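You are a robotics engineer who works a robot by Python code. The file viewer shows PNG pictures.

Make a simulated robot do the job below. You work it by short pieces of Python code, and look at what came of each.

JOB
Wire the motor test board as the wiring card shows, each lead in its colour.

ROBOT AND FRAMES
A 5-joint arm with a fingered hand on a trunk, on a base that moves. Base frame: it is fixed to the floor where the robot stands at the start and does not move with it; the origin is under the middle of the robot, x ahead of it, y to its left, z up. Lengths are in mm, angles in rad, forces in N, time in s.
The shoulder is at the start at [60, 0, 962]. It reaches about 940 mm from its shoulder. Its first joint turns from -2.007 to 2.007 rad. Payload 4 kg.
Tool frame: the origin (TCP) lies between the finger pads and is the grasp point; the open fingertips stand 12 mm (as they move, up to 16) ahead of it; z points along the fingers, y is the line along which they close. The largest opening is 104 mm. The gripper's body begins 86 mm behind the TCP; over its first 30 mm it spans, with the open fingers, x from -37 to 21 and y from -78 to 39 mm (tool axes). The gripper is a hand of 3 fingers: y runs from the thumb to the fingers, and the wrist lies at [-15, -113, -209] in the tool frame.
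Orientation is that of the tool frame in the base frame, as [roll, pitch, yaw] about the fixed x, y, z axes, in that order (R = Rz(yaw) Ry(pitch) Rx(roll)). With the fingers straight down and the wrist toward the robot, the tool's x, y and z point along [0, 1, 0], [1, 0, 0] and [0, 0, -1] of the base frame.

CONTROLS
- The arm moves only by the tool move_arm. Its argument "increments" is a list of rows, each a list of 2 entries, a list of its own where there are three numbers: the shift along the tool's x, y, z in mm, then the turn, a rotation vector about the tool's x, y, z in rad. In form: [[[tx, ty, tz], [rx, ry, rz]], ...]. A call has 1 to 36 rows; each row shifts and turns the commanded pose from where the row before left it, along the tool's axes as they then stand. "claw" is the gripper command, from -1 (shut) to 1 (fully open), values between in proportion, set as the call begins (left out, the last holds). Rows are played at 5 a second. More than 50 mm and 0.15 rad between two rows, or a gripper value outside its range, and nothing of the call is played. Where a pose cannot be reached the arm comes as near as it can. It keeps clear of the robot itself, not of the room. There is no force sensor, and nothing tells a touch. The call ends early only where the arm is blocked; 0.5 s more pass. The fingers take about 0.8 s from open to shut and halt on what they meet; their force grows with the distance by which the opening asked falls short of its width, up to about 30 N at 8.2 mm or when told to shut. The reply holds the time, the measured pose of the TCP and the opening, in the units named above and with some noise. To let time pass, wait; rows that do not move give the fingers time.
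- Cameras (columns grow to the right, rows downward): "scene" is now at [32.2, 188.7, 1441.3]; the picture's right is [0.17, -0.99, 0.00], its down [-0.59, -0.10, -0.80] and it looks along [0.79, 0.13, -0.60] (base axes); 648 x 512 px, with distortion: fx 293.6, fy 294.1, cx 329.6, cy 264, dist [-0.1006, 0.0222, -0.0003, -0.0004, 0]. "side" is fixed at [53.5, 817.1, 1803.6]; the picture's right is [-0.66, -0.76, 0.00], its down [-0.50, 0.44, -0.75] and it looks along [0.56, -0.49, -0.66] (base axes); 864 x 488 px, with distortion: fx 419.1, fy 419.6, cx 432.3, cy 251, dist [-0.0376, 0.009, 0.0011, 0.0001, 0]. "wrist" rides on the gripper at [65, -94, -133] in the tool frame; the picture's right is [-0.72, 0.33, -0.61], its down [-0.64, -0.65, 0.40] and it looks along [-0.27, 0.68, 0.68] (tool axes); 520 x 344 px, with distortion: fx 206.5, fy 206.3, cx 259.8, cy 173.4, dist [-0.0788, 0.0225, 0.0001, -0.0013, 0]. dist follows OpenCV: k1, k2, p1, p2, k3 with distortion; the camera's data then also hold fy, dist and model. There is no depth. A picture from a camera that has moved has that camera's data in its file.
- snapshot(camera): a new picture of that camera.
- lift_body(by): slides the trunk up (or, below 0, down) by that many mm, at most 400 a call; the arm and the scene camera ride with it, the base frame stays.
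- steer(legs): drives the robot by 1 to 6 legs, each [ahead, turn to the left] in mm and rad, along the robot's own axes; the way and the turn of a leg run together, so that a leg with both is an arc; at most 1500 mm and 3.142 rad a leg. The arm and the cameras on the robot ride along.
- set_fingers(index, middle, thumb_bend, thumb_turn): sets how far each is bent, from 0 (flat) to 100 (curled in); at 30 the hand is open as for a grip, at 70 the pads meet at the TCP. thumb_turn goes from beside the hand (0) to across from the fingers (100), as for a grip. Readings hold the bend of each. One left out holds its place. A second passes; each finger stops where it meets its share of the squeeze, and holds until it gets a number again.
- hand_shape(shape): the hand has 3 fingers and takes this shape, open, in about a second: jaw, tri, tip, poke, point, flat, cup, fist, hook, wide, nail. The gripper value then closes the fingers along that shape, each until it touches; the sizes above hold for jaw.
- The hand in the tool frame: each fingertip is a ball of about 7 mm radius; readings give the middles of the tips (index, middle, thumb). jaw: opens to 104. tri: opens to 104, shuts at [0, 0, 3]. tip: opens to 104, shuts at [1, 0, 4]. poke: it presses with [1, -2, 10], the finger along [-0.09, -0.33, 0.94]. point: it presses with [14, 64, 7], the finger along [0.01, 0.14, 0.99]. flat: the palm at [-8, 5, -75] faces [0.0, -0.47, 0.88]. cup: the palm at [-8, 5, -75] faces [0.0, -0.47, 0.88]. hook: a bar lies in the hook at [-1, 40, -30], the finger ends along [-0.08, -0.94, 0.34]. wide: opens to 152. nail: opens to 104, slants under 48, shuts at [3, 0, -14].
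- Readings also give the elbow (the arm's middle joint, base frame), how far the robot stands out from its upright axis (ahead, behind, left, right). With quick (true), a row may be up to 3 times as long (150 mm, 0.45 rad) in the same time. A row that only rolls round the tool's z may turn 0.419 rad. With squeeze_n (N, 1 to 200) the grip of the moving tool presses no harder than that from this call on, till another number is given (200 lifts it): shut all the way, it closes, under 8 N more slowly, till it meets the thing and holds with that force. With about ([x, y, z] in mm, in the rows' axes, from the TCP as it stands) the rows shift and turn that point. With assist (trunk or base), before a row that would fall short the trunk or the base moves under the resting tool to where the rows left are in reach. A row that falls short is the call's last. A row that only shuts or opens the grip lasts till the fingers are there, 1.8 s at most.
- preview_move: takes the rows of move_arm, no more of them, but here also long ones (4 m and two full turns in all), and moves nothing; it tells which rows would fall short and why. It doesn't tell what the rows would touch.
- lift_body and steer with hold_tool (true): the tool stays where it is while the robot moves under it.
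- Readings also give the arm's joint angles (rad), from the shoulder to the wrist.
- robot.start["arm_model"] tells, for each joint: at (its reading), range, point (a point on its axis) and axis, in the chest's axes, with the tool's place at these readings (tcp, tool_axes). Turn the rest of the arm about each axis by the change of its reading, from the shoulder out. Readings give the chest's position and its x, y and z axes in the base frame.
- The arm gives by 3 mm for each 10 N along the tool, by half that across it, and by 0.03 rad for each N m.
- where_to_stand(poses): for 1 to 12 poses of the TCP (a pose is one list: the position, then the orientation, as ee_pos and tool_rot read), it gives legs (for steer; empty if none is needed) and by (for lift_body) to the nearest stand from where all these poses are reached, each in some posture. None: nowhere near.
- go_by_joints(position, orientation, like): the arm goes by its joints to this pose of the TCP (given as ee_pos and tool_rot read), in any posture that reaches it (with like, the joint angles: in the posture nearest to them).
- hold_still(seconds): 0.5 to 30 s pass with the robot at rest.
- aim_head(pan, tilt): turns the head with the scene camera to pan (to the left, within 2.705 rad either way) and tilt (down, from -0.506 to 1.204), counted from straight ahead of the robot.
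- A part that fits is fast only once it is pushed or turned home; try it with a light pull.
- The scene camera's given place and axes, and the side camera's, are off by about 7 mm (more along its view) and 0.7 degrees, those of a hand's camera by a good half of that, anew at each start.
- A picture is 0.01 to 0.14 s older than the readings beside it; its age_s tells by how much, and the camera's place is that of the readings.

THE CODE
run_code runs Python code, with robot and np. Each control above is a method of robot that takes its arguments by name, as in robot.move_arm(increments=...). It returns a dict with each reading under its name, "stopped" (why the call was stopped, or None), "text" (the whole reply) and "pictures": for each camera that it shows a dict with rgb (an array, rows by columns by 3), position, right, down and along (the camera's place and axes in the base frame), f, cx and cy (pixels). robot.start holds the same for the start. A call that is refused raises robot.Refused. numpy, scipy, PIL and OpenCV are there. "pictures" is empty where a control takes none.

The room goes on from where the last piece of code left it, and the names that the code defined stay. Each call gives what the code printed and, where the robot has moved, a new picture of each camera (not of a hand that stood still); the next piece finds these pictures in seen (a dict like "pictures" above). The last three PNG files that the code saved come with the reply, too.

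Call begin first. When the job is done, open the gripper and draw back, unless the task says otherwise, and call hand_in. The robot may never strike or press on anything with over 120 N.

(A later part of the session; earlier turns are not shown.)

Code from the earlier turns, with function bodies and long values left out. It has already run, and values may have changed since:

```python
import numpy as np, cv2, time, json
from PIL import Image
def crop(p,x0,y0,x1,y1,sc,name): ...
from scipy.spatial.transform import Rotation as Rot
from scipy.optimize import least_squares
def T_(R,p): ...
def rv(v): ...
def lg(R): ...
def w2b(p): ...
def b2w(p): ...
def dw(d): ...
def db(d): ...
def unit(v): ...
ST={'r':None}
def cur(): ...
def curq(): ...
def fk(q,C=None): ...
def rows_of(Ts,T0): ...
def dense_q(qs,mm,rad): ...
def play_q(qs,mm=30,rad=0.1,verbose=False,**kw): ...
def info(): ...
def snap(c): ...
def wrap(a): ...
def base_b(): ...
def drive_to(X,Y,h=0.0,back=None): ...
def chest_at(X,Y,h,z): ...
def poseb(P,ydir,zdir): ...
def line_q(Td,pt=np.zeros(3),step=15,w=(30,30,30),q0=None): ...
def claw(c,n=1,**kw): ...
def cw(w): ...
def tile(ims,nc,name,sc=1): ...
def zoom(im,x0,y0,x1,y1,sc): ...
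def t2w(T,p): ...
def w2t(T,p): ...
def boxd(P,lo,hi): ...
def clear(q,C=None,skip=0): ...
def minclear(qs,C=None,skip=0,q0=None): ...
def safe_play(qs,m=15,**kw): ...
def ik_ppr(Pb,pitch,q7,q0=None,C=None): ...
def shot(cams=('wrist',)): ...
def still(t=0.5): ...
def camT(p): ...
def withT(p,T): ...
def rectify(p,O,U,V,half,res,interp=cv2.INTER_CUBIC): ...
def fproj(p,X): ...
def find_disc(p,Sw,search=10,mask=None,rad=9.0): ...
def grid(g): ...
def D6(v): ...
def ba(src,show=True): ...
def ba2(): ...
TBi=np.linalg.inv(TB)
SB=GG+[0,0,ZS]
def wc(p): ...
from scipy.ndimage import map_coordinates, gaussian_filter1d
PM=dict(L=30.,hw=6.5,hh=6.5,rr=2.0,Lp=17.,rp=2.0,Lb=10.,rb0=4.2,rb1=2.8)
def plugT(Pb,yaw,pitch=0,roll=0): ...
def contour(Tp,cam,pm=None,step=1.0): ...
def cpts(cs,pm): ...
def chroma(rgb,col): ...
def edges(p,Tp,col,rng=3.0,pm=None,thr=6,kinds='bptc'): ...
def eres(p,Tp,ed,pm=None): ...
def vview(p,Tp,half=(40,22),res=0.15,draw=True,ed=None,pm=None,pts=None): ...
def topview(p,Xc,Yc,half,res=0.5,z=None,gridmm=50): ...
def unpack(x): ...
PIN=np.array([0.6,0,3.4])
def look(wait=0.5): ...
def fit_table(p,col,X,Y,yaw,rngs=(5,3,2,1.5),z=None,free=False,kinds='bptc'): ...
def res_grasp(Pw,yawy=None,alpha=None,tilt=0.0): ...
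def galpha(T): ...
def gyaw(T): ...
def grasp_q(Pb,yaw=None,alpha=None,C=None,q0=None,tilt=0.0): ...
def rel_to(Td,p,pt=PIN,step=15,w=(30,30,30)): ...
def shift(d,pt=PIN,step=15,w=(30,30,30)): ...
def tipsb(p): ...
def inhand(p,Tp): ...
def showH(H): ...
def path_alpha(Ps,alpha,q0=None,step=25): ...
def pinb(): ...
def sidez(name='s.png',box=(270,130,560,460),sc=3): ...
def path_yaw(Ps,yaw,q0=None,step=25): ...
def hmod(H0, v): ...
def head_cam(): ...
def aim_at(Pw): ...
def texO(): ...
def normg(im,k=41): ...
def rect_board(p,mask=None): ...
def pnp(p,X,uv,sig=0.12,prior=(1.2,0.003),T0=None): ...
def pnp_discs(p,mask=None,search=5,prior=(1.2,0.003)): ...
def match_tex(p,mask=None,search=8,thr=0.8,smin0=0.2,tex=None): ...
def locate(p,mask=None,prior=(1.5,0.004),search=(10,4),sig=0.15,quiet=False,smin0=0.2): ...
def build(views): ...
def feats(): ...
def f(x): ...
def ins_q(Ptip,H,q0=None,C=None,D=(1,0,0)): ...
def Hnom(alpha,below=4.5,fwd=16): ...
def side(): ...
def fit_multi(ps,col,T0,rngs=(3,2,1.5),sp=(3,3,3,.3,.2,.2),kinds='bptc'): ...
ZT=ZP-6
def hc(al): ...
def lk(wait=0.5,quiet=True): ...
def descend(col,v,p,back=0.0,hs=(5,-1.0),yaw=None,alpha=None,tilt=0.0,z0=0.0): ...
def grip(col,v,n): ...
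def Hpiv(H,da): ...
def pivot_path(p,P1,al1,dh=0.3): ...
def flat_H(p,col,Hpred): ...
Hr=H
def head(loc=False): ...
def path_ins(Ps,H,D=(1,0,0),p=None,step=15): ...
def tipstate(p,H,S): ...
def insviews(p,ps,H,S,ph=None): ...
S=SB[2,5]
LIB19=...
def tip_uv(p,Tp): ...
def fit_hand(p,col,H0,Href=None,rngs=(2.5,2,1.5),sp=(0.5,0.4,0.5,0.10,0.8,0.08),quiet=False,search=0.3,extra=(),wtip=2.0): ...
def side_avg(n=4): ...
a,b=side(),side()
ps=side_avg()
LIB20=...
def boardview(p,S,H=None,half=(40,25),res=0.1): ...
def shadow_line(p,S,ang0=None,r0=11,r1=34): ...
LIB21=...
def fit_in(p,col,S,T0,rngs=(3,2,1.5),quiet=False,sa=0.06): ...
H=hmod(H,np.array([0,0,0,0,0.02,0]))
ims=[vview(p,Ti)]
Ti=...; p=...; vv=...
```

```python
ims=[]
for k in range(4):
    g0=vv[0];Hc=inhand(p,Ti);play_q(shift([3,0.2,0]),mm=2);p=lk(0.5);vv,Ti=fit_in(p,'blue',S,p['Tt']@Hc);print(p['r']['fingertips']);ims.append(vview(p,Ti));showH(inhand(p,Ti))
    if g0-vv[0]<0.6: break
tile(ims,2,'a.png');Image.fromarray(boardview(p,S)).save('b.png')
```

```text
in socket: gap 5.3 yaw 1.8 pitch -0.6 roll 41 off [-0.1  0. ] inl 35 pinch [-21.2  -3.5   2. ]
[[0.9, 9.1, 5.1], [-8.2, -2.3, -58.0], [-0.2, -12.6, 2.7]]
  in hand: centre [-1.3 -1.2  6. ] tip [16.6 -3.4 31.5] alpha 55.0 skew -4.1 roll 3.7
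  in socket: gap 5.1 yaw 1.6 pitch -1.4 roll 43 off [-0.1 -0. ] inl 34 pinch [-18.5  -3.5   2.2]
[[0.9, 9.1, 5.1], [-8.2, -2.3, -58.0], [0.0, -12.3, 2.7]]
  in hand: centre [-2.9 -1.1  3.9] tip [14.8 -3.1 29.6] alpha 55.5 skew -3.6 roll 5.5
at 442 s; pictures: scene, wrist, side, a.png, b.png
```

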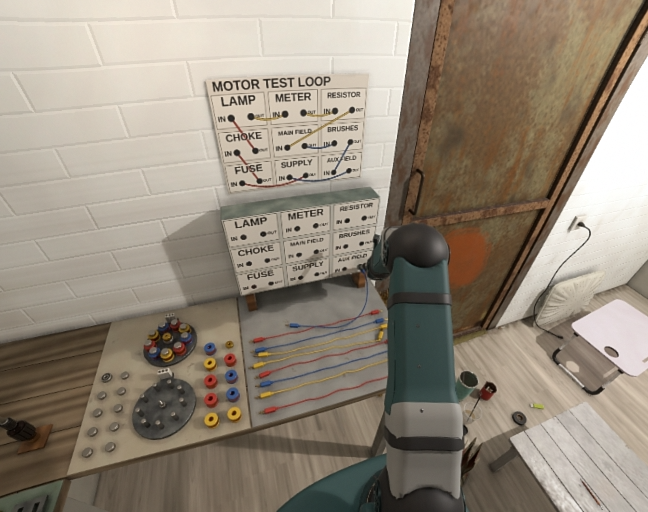

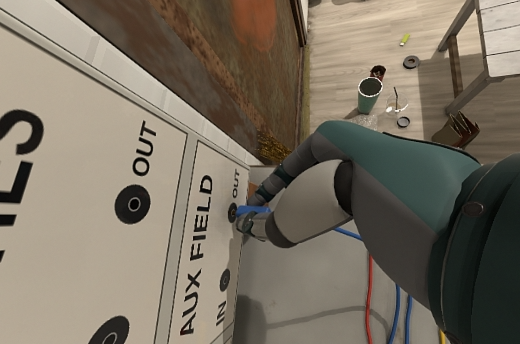

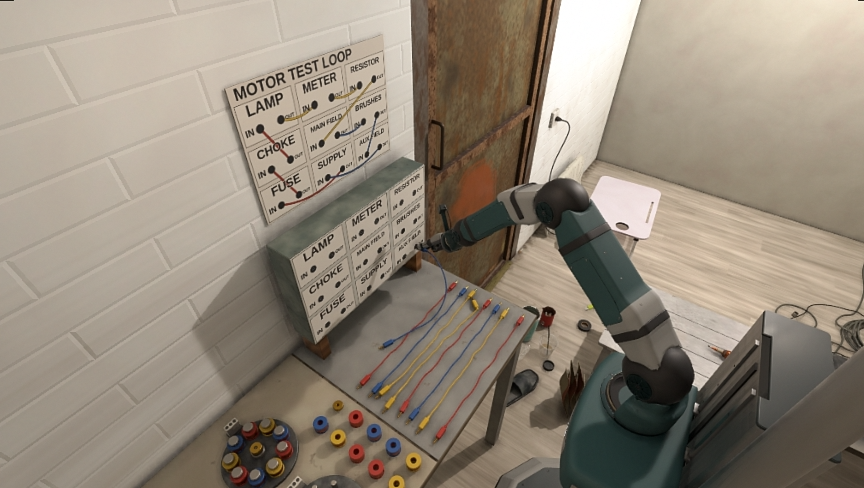

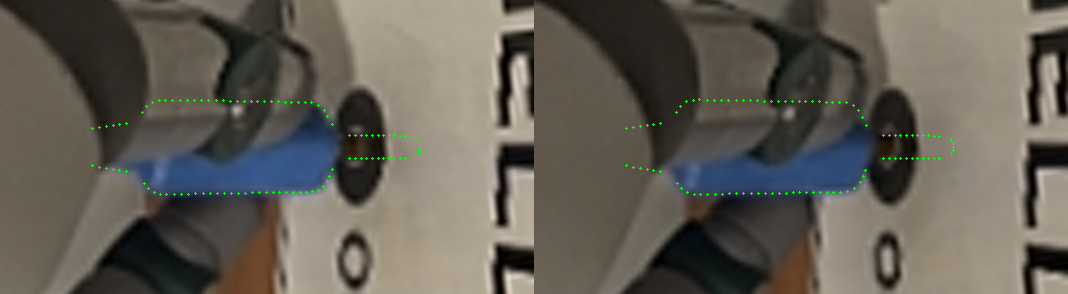

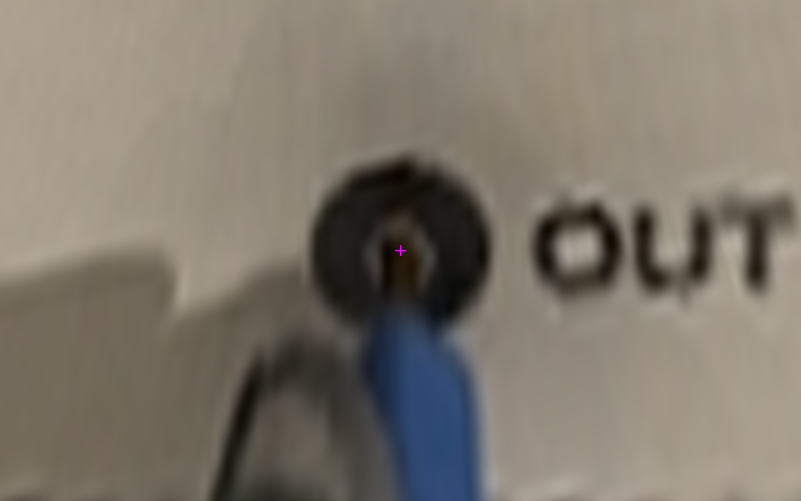

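```python
play_q(shift([-3,0,0]),mm=2);claw(cw(19),n=2);p=lk(0.8);vv,Ti=fit_in(p,'blue',S,Ti);ims=[vview(p,Ti)];print(p['r']['fingertips'])
def to_pinch(p,Pb,mm=3):
    d=np.asarray(Pb)-w2b(t2w(p['Tt'],PIN));play_q(shift(d),mm=mm)
to_pinch(p,w2b(t2w(Ti,[-22,0,0])));p=lk();vv,Ti=fit_in(p,'blue',S,Ti);ims.append(vview(p,Ti));showH(inhand(p,Ti))
tile(ims,2,'a.png');Image.fromarray(boardview(p,S)).save('b.png');crop(side_avg(),400,225,460,275,14,'c.png')
```

```text
in socket: gap 5.8 yaw 0.3 pitch -2.7 roll 43 off [-0.1 -0. ] inl 35 pinch [-18.2  -3.4   2.8]
[[0.4, 16.7, 4.1], [-9.4, -5.0, -48.1], [0.2, -18.1, 3.8]]
  in socket: gap 6.2 yaw 0.5 pitch -3.8 roll 43 off [-0.1  0. ] inl 58 pinch [-27.7   0.6   0.6]
  in hand: centre [ 5.4 -0.1  8. ] tip [22.5 -0.6 34.2] alpha 56.9 skew -1.0 roll 6.2
at 447 s; pictures: scene, wrist, side, a.png, b.png, c.png
```

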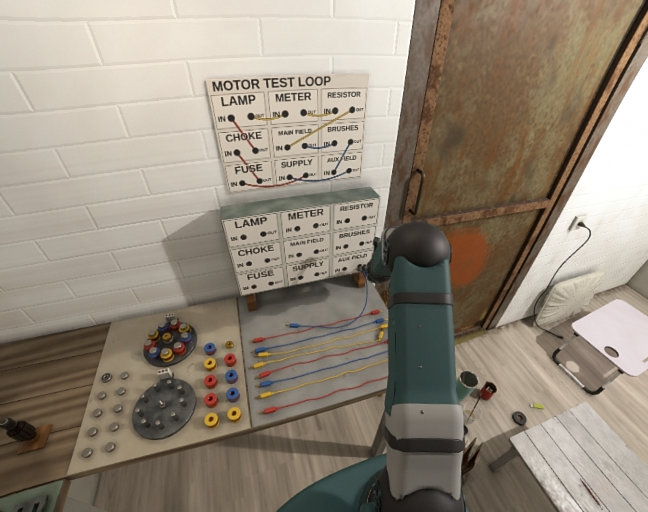

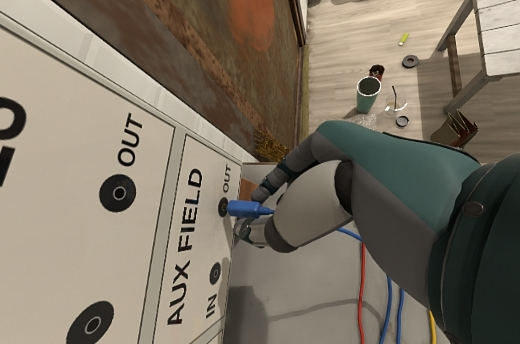

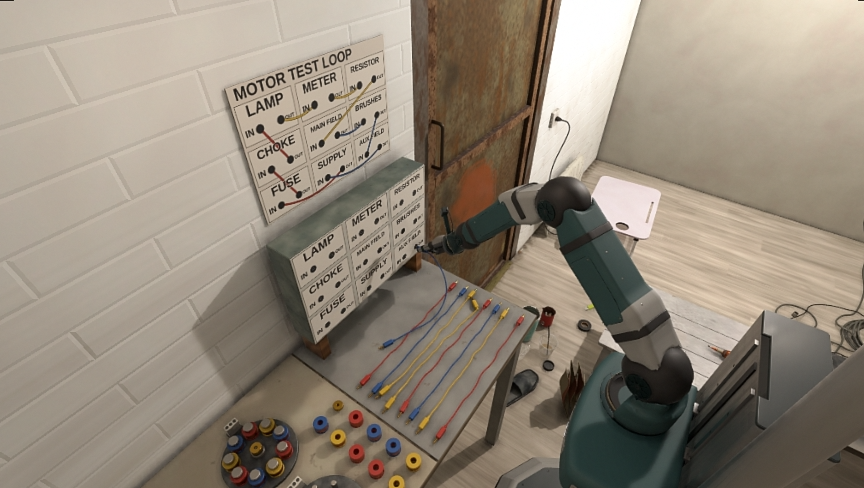

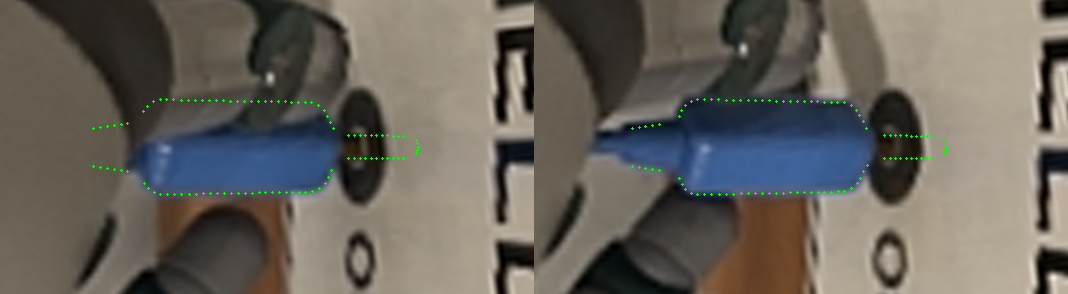

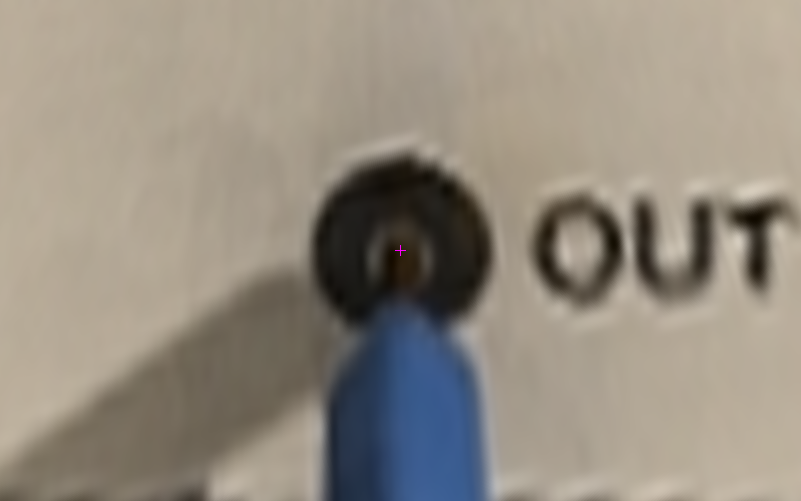

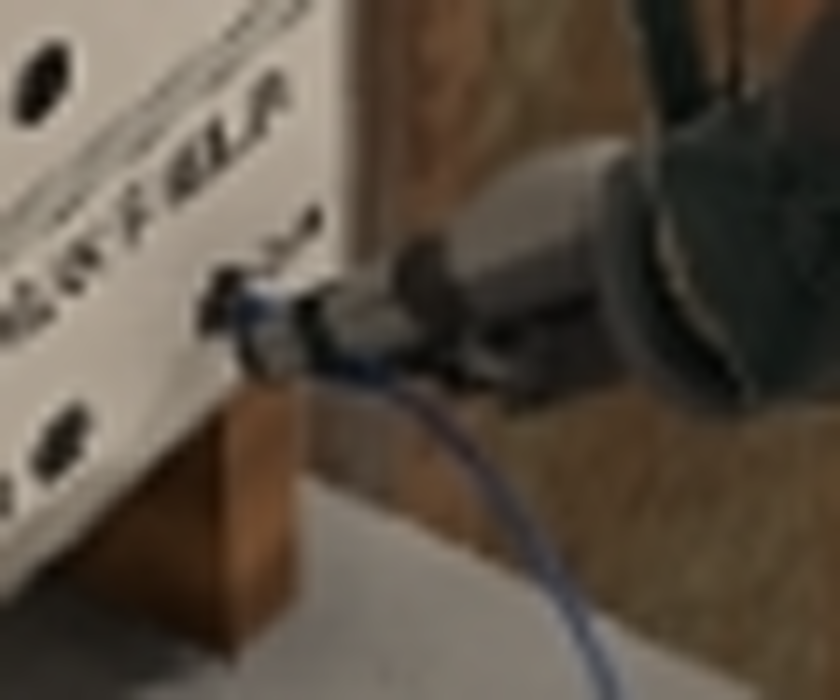

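```python
claw(-1,squeeze_n=25);p=lk(0.8);vv,Ti=fit_in(p,'blue',S,Ti);ims=[vview(p,Ti)];print(p['r']['fingertips']);showH(inhand(p,Ti))
for k in range(5):
    g0=vv[0];Hc=inhand(p,Ti);play_q(shift([3,0,0]),mm=2);p=lk(0.5);vv,Ti=fit_in(p,'blue',S,Ti@T_(np.eye(3),[1,0,0]));print(p['r']['fingertips']);ims.append(vview(p,Ti));showH(inhand(p,Ti))
    if k>=2 and g0-vv[0]<0.5: break
tile(ims,2,'a.png');Image.fromarray(boardview(p,S)).save('b.png')
```

```text
in socket: gap 6.1 yaw 1.6 pitch -3.5 roll 44 off [-0.2  0. ] inl 42 pinch [-27.5   0.3   0.3]
[[0.4, 11.7, 3.8], [-8.6, -4.0, -58.3], [-0.6, -8.2, 2.8]]
  in hand: centre [ 5.6 -0.   7.8] tip [22.6 -1.2 34.1] alpha 57.3 skew -2.1 roll 6.7
  in socket: gap 6.0 yaw 0.8 pitch -3.4 roll 45 off [-0.2  0. ] inl 43 pinch [-26.7   0.8   0.4]
[[0.4, 11.7, 3.8], [-9.0, -2.7, -58.6], [-0.6, -8.2, 2.8]]
  in hand: centre [5.2 0.2 7.2] tip [22.4 -0.7 33.3] alpha 56.6 skew -1.6 roll 7.8
  in socket: gap 5.5 yaw 1.3 pitch -2.7 roll 45 off [-0.3  0. ] inl 48 pinch [-25.8   0.3  -0.3]
[[0.4, 11.7, 3.8], [-9.0, -2.7, -58.6], [-0.9, -9.7, 1.8]]
  in hand: centre [ 5.1 -0.2  6.6] tip [22.4 -1.5 32.7] alpha 56.4 skew -2.4 roll 7.6
  in socket: gap 4.7 yaw 1.9 pitch -2.1 roll 44 off [-0.3  0. ] inl 42 pinch [-24.3  -0.1  -0.7]
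[[0.4, 11.7, 3.8], [-9.0, -2.7, -58.6], [-0.4, -8.0, 2.3]]
  in hand: centre [ 4.6 -0.4  6.1] tip [22.  -2.2 32. ] alpha 56.2 skew -3.3 roll 6.8
  in socket: gap 0.1 yaw 2.2 pitch -1.4 roll 42 off [-0.4  0. ] inl 44 pinch [-20.5   0.   -0.1]
[[0.4, 11.7, 3.8], [-9.0, -2.7, -58.6], [-0.4, -8.0, 2.3]]
  in hand: centre [4.6 0.2 7.1] tip [22.1 -1.9 33. ] alpha 55.8 skew -3.9 roll 4.7
  in socket: gap 0.1 yaw 2.3 pitch -0.6 roll 42 off [-0.3  0. ] inl 43 pinch [-19.6  -0.3   0.2]
[[0.4, 11.7, 3.8], [-8.1, -3.1, -58.1], [-0.4, -8.0, 2.3]]
  in hand: centre [3.6 0.3 6.8] tip [21.4 -2.2 32.4] alpha 55.1 skew -4.6 roll 4.5
at 455 s; pictures: scene, wrist, side, a.png, b.png
```

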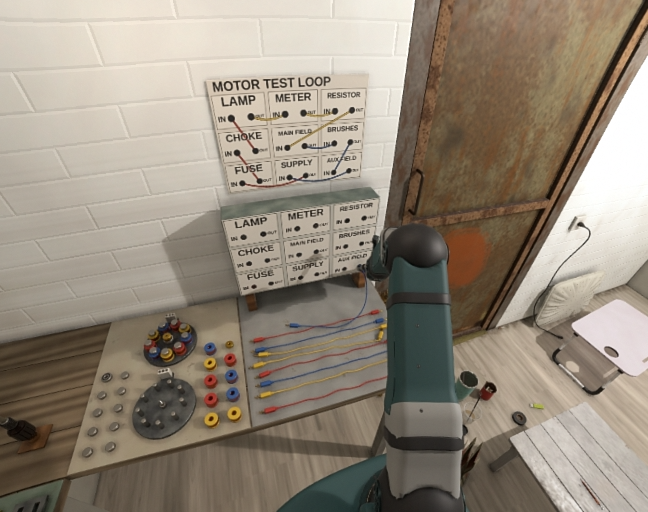

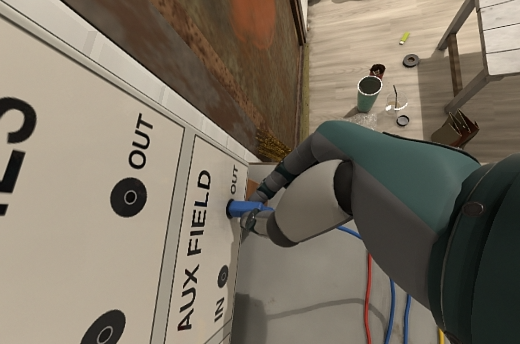

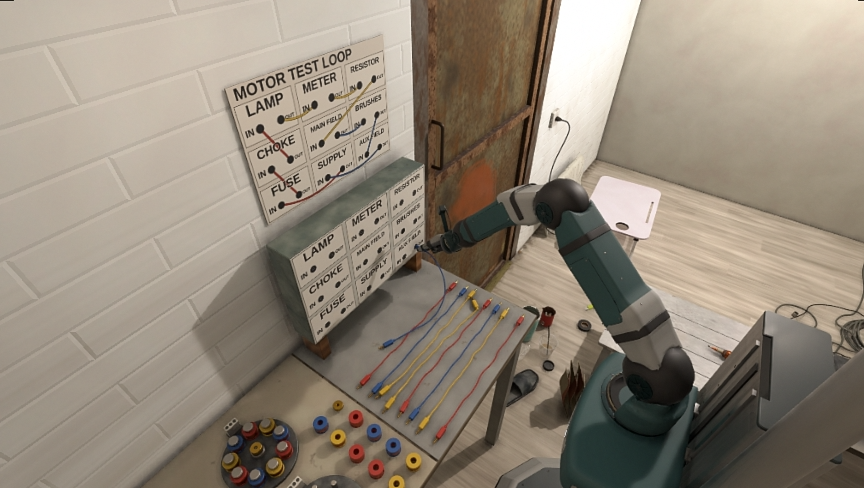

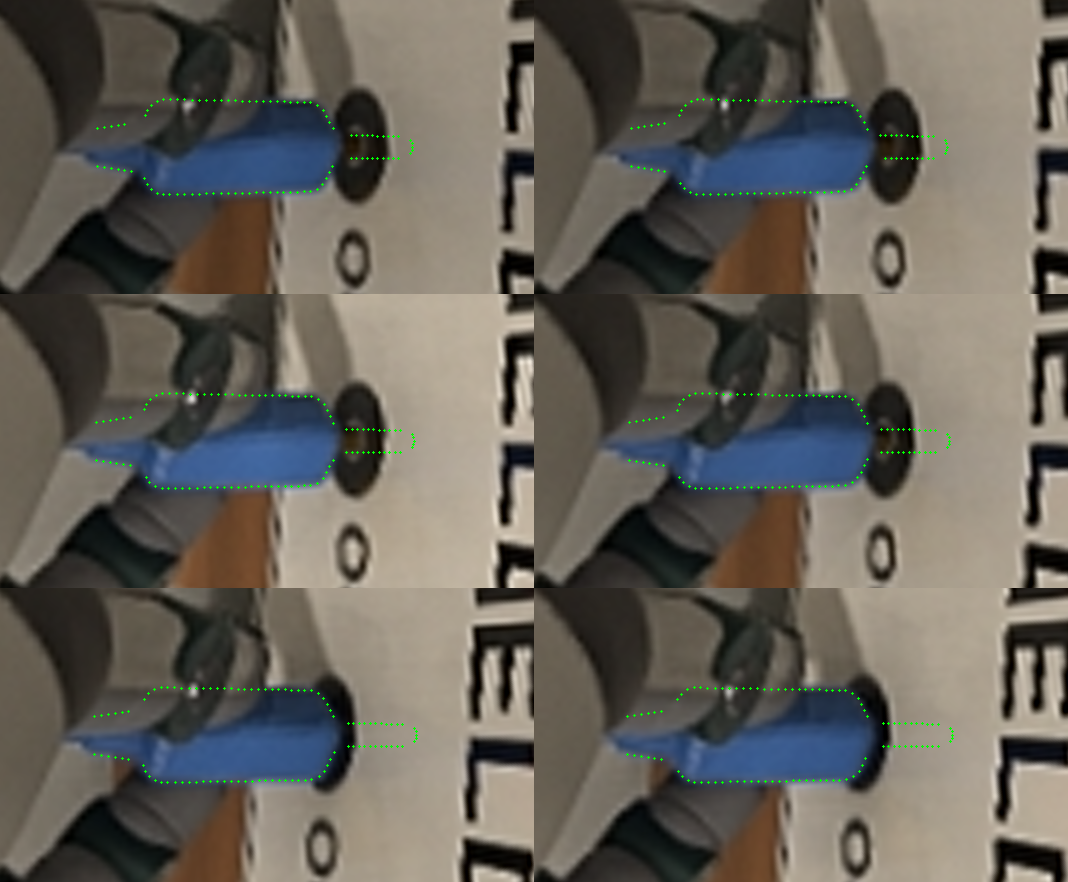

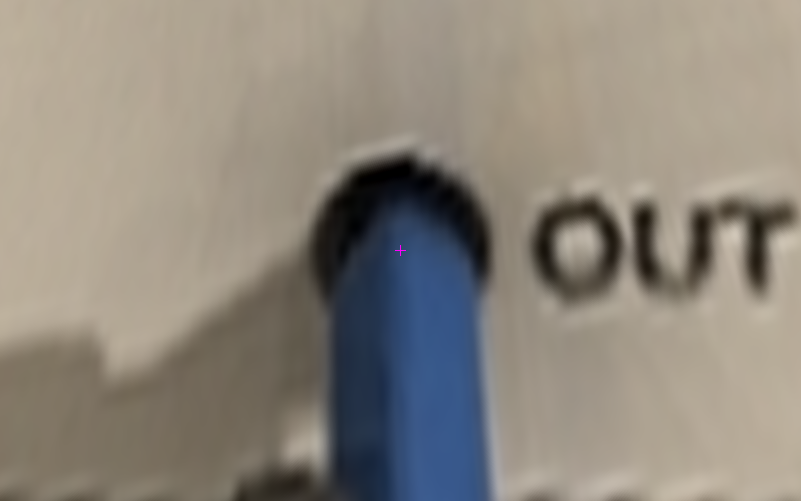

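```python
LIB22=r'''
def tshift(d,**kw): return shift(db(cur()[:3,:3]@np.asarray(d,float)),**kw)
def release(col,S,Ti,unload=6.5):
    play_q(shift([-unload,0,0]),mm=3);claw(-1,squeeze_n=4,n=2);play_q(shift([-3,0,0]),mm=2)
    claw(cw(22),n=2,squeeze_n=10);p=lk(0.6);vv,Ti=fit_in(p,col,S,Ti);im=vview(p,Ti)
    play_q(shift([-14,0,0]),mm=8);play_q(tshift([8,0,-30]),mm=10);play_q(shift([-30,0,30]),mm=15)
    return vv,Ti,im
'''
exec(LIB22)
vv,Ti,im=release('blue',S,Ti);DONE={(2,5):Ti}
p=lk();vv,Ti=fit_in(p,'blue',S,Ti);tile([im,vview(p,Ti)],2,'a.png');sidez()
Image.fromarray(topview(side(),-130,50,(240,130),0.6)).save('b.png')
```

```text
in socket: gap 0.0 yaw 0.7 pitch -0.9 roll 44 off [-0.1  0. ] inl 54 pinch [-21.9   0.5   1.4]
  in socket: gap -0.2 yaw 0.6 pitch 0.9 roll 44 off [-0.1  0. ] inl 54 pinch [-85.6 -13.5  50.1]
at 463 s; pictures: scene, wrist, side, a.png, s.png, b.png
```

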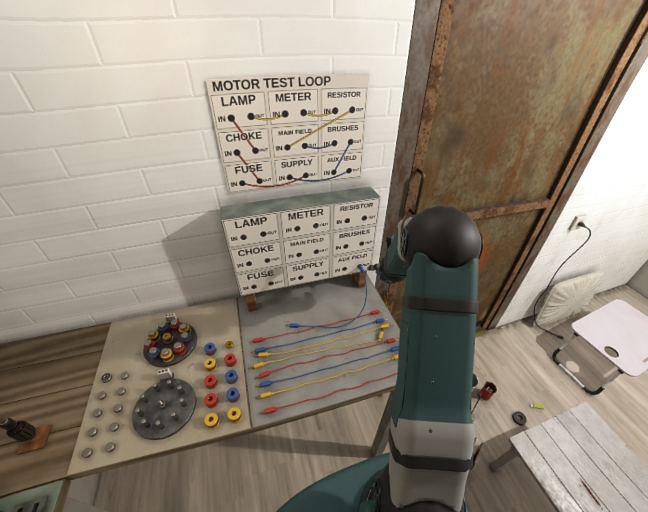

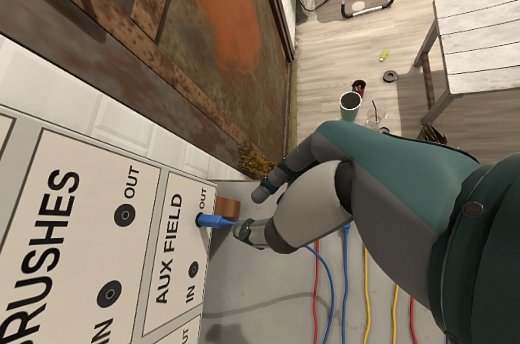

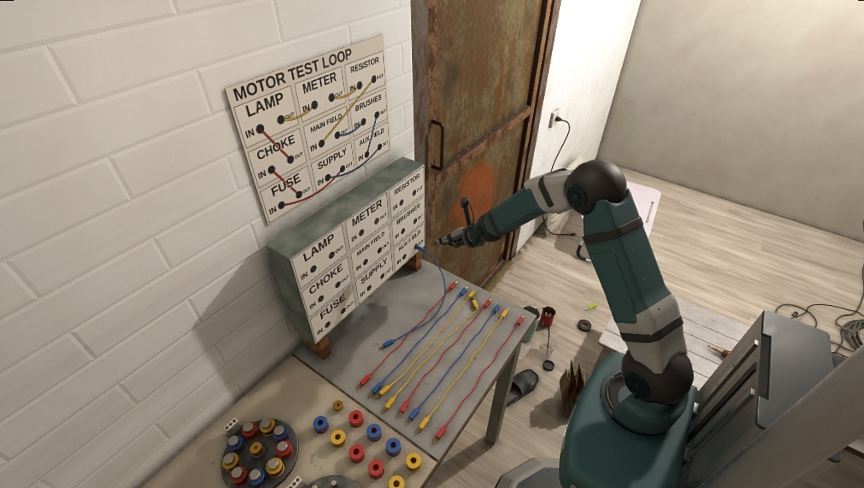

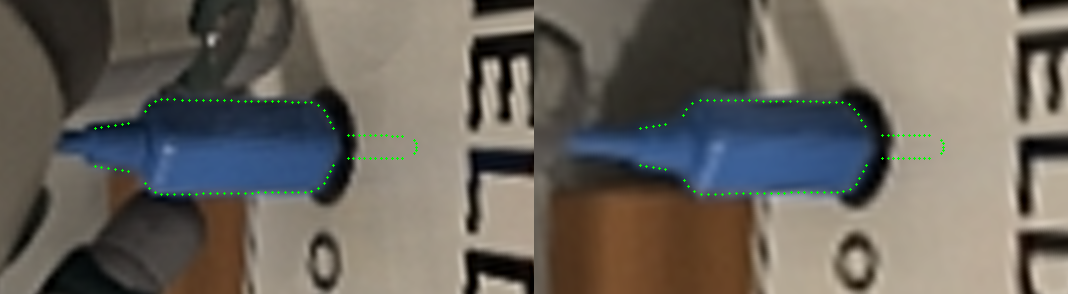

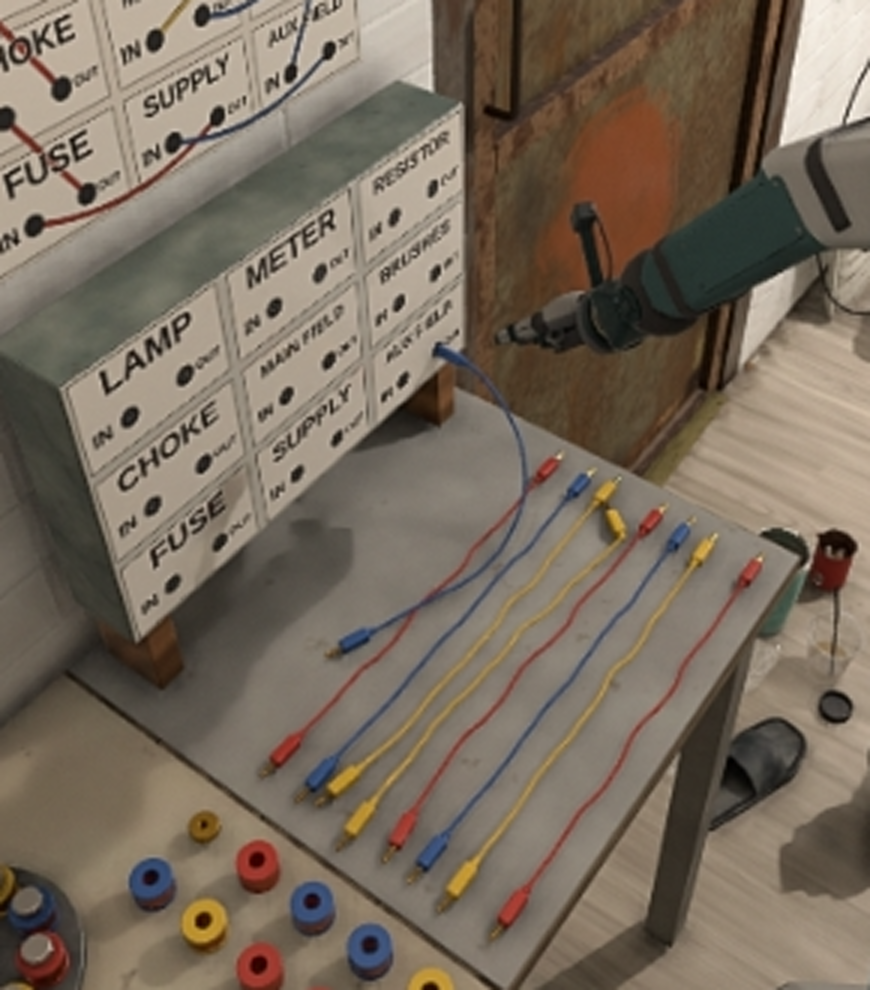

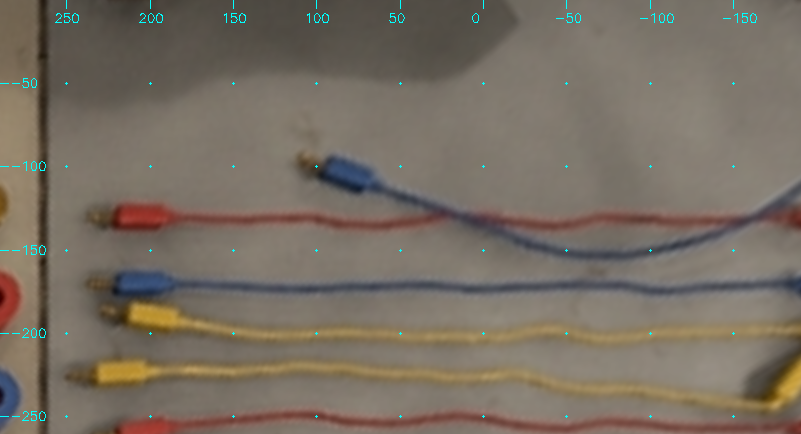

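```python
LIB23=r'''
G={}
def hover(col,X,Y,yaw,w=23,via=None,rngs=(8,5,3,2,1.5),hz=26,gy=None,m=0):
    yaw=np.radians(yaw);gy=yaw if gy is None else np.radians(gy);claw(cw(w),squeeze_n=10)
    qh=grasp_q([X,Y,ZT+10+hz],yaw=gy);qa=grasp_q([X,Y,ZT+90],yaw=gy,q0=qh)
    qs=([] if via is None else list(via))+[qa,qh];print('alpha %.0f'%galpha(fk(qh)),minclear(qs));safe_play(qs,m=m,mm=22)
    p=lk();v,Tp=fit_table(p,col,X,Y,yaw,rngs=rngs);G.update(col=col,v=v,p=p,Tp=Tp);return vview(p,Tp,half=(54,30),res=0.2)
def take(Pend,al=66,back=1.0,yaw=None,across=0.0,steps=1):
    col,v,p=G['col'],G['v'],G['p'];ims=[]
    v,Tp,p=descend(col,v,p,back=back,hs=(5,-1.3),yaw=None if yaw is None else np.radians(yaw));ims.append(vview(p,Tp))
    if w2b(t2w(p['Tt'],PIN))[2]-ZT>hc(galpha(p['Tt']))+1.8: tile(ims,2,'a.png');G.update(v=v,p=p);raise Exception('tips too high')
    claw(-1,squeeze_n=4);p=lk(1.0);print('  tips',p['r']['fingertips'][0],p['r']['fingertips'][2])
    v,Tp=fit_table(p,col,*v,rngs=(4,3,2,1.5));H=inhand(p,Tp);showH(H);ims.append(vview(p,Tp))
    G.update(H=H,p=p,v=v);return ims
def pivot(Pend,al=66,steps=1):
    col,H,p=G['col'],G['H'],G['p'];ims=[];P0=w2b(t2w(p['Tt'],PIN))[:2];a00=galpha(p['Tt'])
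    for k in range(1,steps+1):
        a0=galpha(p['Tt']);qs=pivot_path(p,P0+(np.array(Pend)-P0)*k/steps,a00+(al-a00)*k/steps);safe_play(qs,m=-4,mm=6,rad=0.04);p=lk()
        H=Hpiv(H,np.radians(galpha(p['Tt'])-a0))
        if k<steps: H=fit_hand(p,col,H,H,sp=(1,0.7,1,0.1,0.2,0.1))
    h=w2b(t2w(p['Tt'],PIN))[2]-ZT;play_q(shift([0,0,-max(1.0,min(4,h-hc(al)+2))]));p=lk()
    v,Hf=flat_H(p,col,H);print('  n',p['n'],'height %.1f'%(w2b(t2w(p['Tt'],PIN))[2]-ZT));ims.append(vview(p,p['Tt']@Hf))
    claw(-1,squeeze_n=10);p=lk(0.8);H=fit_hand(p,col,Hf,Hf,sp=(1.2,0.7,1.2,0.1,0.1,0.1),search=0.1);ims.append(vview(p,p['Tt']@H));Hr=H
    play_q(shift([0,0,30]),mm=8);p=lk();H=fit_hand(p,col,H,Hr);ims.append(vview(p,p['Tt']@H));print('  tips',p['r']['fingertips'][0],p['r']['fingertips'][2])
    G.update(H=H,Hr=Hr,p=p);return ims
def held():
    t=ST['r']['fingertips'];return t[0][1]-t[2][1]>17
def approach(rc,via=(),zoff=0.0):
    col,H,Hr=G['col'],G['H'],G['Hr'];S=SB[rc];G['S']=S;G['rc']=rc
    qs=path_ins(list(via)+[S-[25,0,0]],H);print(minclear(qs),qs[-1]);safe_play(qs,mm=11,m=5)
    p=lk(1);H=fit_hand(p,col,H,Hr);tipstate(p,H,S)
    if not held() or p['n']<8: G.update(H=H,p=p);raise Exception('check')
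    for k in range(4):
        play_q(path_ins([S+[-6 if k==0 else -4.5,0,zoff]],H,p=p),mm=6);p=lk(0.6);H=fit_hand(p,col,H,Hr,search=0.1);e,d=tipstate(p,H,S)
        if k>0 and abs(e[1])<0.7 and abs(e[2]-zoff)<0.7: break
    sh=shadow_line(p,S);a=-np.radians(sh[1]);print('  shadow',np.round(sh,2),'model offset %.1f'%(e[2]*np.cos(a)+e[1]*np.sin(a)))
    G.update(H=H,p=p);ps=side_avg(3);return insviews(p,ps,H,S)+[boardview(p,S,half=(48,24),res=0.125)]
def enter(dy=0.0,dz=0.0):
    col,H,p,S=G['col'],G['H'],G['p'],G['S'];ims=[]
    play_q(path_ins([S+[-1.5,dy,dz]],H,p=p),mm=3);p=lk();e,d=tipstate(p,H,S)
    if abs(e[1]-dy)>0.8 or abs(e[2]-dz)>0.8:
        play_q(shift([0,0.8*(dy-e[1]),0.8*(dz-e[2])]));p=lk();e,d=tipstate(p,H,S)
    ims.append(boardview(p,S,half=(40,22),res=0.15))
    play_q(shift([4-e[0],0,0]),mm=2);p=lk();tipstate(p,H,S);vv,Ti=fit_in(p,col,S,p['Tt']@H);ims+=[boardview(p,S,half=(40,22),res=0.15),vview(p,Ti)]
    G.update(p=p,Ti=Ti,vv=vv);return ims
def to_pinch(p,Pb,mm=3):
    d=np.asarray(Pb)-w2b(t2w(p['Tt'],PIN));play_q(shift(d),mm=mm)
def home():
    col,H,p,S,Ti,vv=[G[k] for k in ('col','H','p','S','Ti','vv')];ims=[]
    for k in range(4):
        g0=vv[0];Hc=inhand(p,Ti);st=min(4.0,g0-5.0);play_q(shift([st,0,0]),mm=2);p=lk();vv,Ti=fit_in(p,col,S,p['Tt']@Hc);G.update(p=p,Ti=Ti,vv=vv)
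        if vv[0]<7.8 or g0-vv[0]<0.8: break
    ims.append(vview(p,Ti))
    if vv[0]>10: tile(ims,2,'a.png');raise Exception('not in far enough')
    play_q(shift([-1.5,0,0]),mm=2);claw(cw(19),n=2);p=lk(0.8);vv,Ti=fit_in(p,col,S,Ti)
    to_pinch(p,S+[-vv[0]-22,0,-0.3]);p=lk();vv,Ti=fit_in(p,col,S,Ti);ims.append(vview(p,Ti));e=w2b(t2w(p['Tt'],PIN))-S
    if np.hypot(e[1],e[2]+0.3)>1.2: to_pinch(p,S+[-vv[0]-22,0,-0.3]);p=lk();vv,Ti=fit_in(p,col,S,Ti)
    G.update(p=p,Ti=Ti,vv=vv);return ims+press()
def press(n=25):
    col,S,Ti=G['col'],G['S'],G['Ti'];ims=[]
    claw(-1,squeeze_n=n);p=lk(0.8);vv,Ti=fit_in(p,col,S,Ti);x0=w2b(t2w(p['Tt'],PIN))[0];cmd=0
    for k in range(6):
        st=5 if k==0 else 3;play_q(shift([st,0,0]),mm=2);cmd+=st;p=lk();Hc=None
        Tp=T_(np.eye(3),dw([min(vv[0],max(0,w2b(t2w(p['Tt'],PIN))[0]-x0-0.5) if k==0 else 1.5),0,0]))@Ti;vv,Ti=fit_in(p,col,S,Tp,rngs=(4,3,2,1.5))
        lag=cmd-(w2b(t2w(p['Tt'],PIN))[0]-x0)
        if vv[0]<0.8 or lag>10.5 or w2b(t2w(p['Tt'],PIN))[0]>-13: break
    print('  lag %.1f'%lag,p['r']['fingertips']);ims.append(vview(p,Ti));G.update(p=p,Ti=Ti,vv=vv,lag=lag)
    if vv[0]>0.8: tile(ims,2,'a.png');raise Exception('not home')
    play_q(shift([2,0,0]),mm=2)
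    vv,Ti,im=release(col,S,Ti,unload=max(2,lag+1));ims.append(im);DONE[G['rc']]=Ti;return ims
'''
exec(LIB23)
im=hover('blue',-104,80,72,w=20,via=[grasp_q([-150,-60,1030],alpha=0.7)]);tile([im],1,'a.png')
```

```text
alpha 16 {'board': (65.9, 'pip'), 'wall': (150.9, 'pip'), 'table': (27.8, 'idx'), 'spools': (185.8, 'th'), 'feet': (110.8, 'idx')}
plug at [-104.4   81.9] yaw [70.8  0.   0. ] inl 60 / 108 med 0.13
at 469 s; pictures: scene, wrist, side, a.png
```

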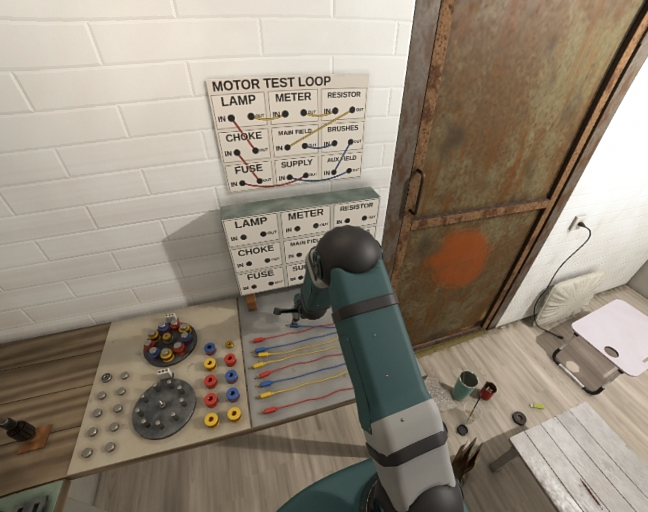

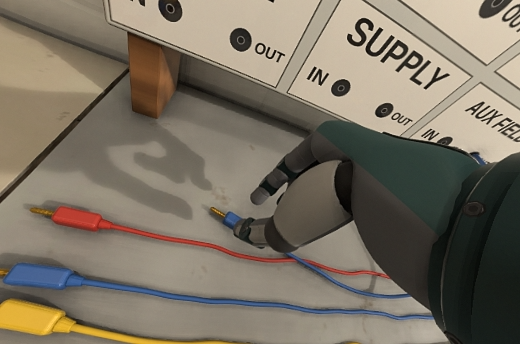

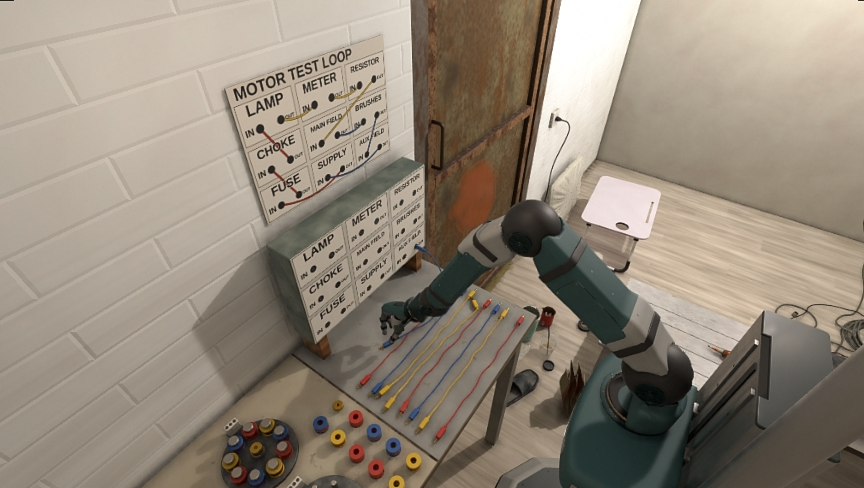

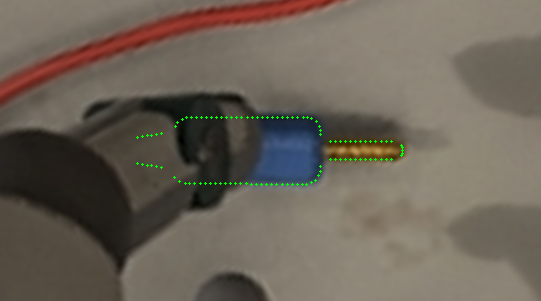

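```python
ims=take(None);ims+=pivot((-75,75));tile(ims,3,'a.png')
ims=approach((2,2),via=[[-45,70,900]]);tile(ims,2,'b.png')
```

```text
plug at [-104.5   82.2] yaw [69.9  0.   0. ] inl 78 / 109 med 0.05
  n 30 pinch along -1.1 across 0.9 height 14.6 alpha 17.6 skew 0.8
plug at [-104.6   82.1] yaw [70.1  0.   0. ] inl 81 / 109 med 0.06
  n 30 pinch along -0.5 across -0.0 height 9.9 alpha 18.4 skew -0.3
  tips [1.0, 10.4, 3.7] [1.4, -12.3, 2.8]
plug at [-105.    82.3] yaw [68.7  0.   0. ] inl 67 / 109 med 0.08
  in hand: centre [ 0.2 -0.   7.3] tip [29.9  0.6 17.2] alpha 18.4 skew 1.1 roll -0.2
plug at [-74.2  76.2] yaw [42.1  0.   0. ] inl 53 / 83 med 0.08
  in hand: centre [-0.5 -0.1  5.6] tip [12.1 -0.9 34.3] alpha 66.3 skew -1.3 roll 0.5
  n 35 height 7.9
  fit 52/81  in hand: centre [-0.  -0.1  5.6] tip [12.3 -0.7 34.4] alpha 66.9 skew -1.1 roll 0.9
  fit 53/83  in hand: centre [-0.7 -0.7  5.9] tip [12.  -1.9 34.4] alpha 65.9 skew -2.1 roll 3.4
  tips [1.0, 11.1, 5.5] [0.8, -12.2, 2.6]
{'board': (49.9, 'th'), 'wall': (134.9, 'th'), 'table': (29.5, 'idx'), 'spools': (187.8, 'th'), 'feet': (129.3, 'th')} [ 0.05   0.727  1.951 -0.32   2.517]
  fit 59/85  in hand: centre [-1.  -0.6  5.5] tip [11.6 -2.7 34.1] alpha 66.0 skew -3.9 roll 3.6
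  tip rel socket [-26.46   0.66  -0.8 ] yaw 0.9 pitch 1.3 n 51 pinch [-59.   -2.2  -0.9]
  fit 56/85  in hand: centre [-1.  -0.6  5.6] tip [11.3 -2.5 34.3] alpha 66.7 skew -3.6 roll 3.4
  tip rel socket [-6.04 -0.32  0.32] yaw 0.7 pitch -0.5 n 47 pinch [-38.7  -3.    1.2]
  fit 56/85  in hand: centre [-1.  -0.6  5.6] tip [11.3 -2.5 34.3] alpha 66.8 skew -3.5 roll 3.5
  tip rel socket [-4.65  0.2   0.18] yaw -0.0 pitch -0.2 n 55 pinch [-37.3  -2.1   0.9]
  shadow [  0.32 -55.5   -3.6 ] model offset 0.3
at 494 s; pictures: scene, wrist, side, a.png, b.png
```

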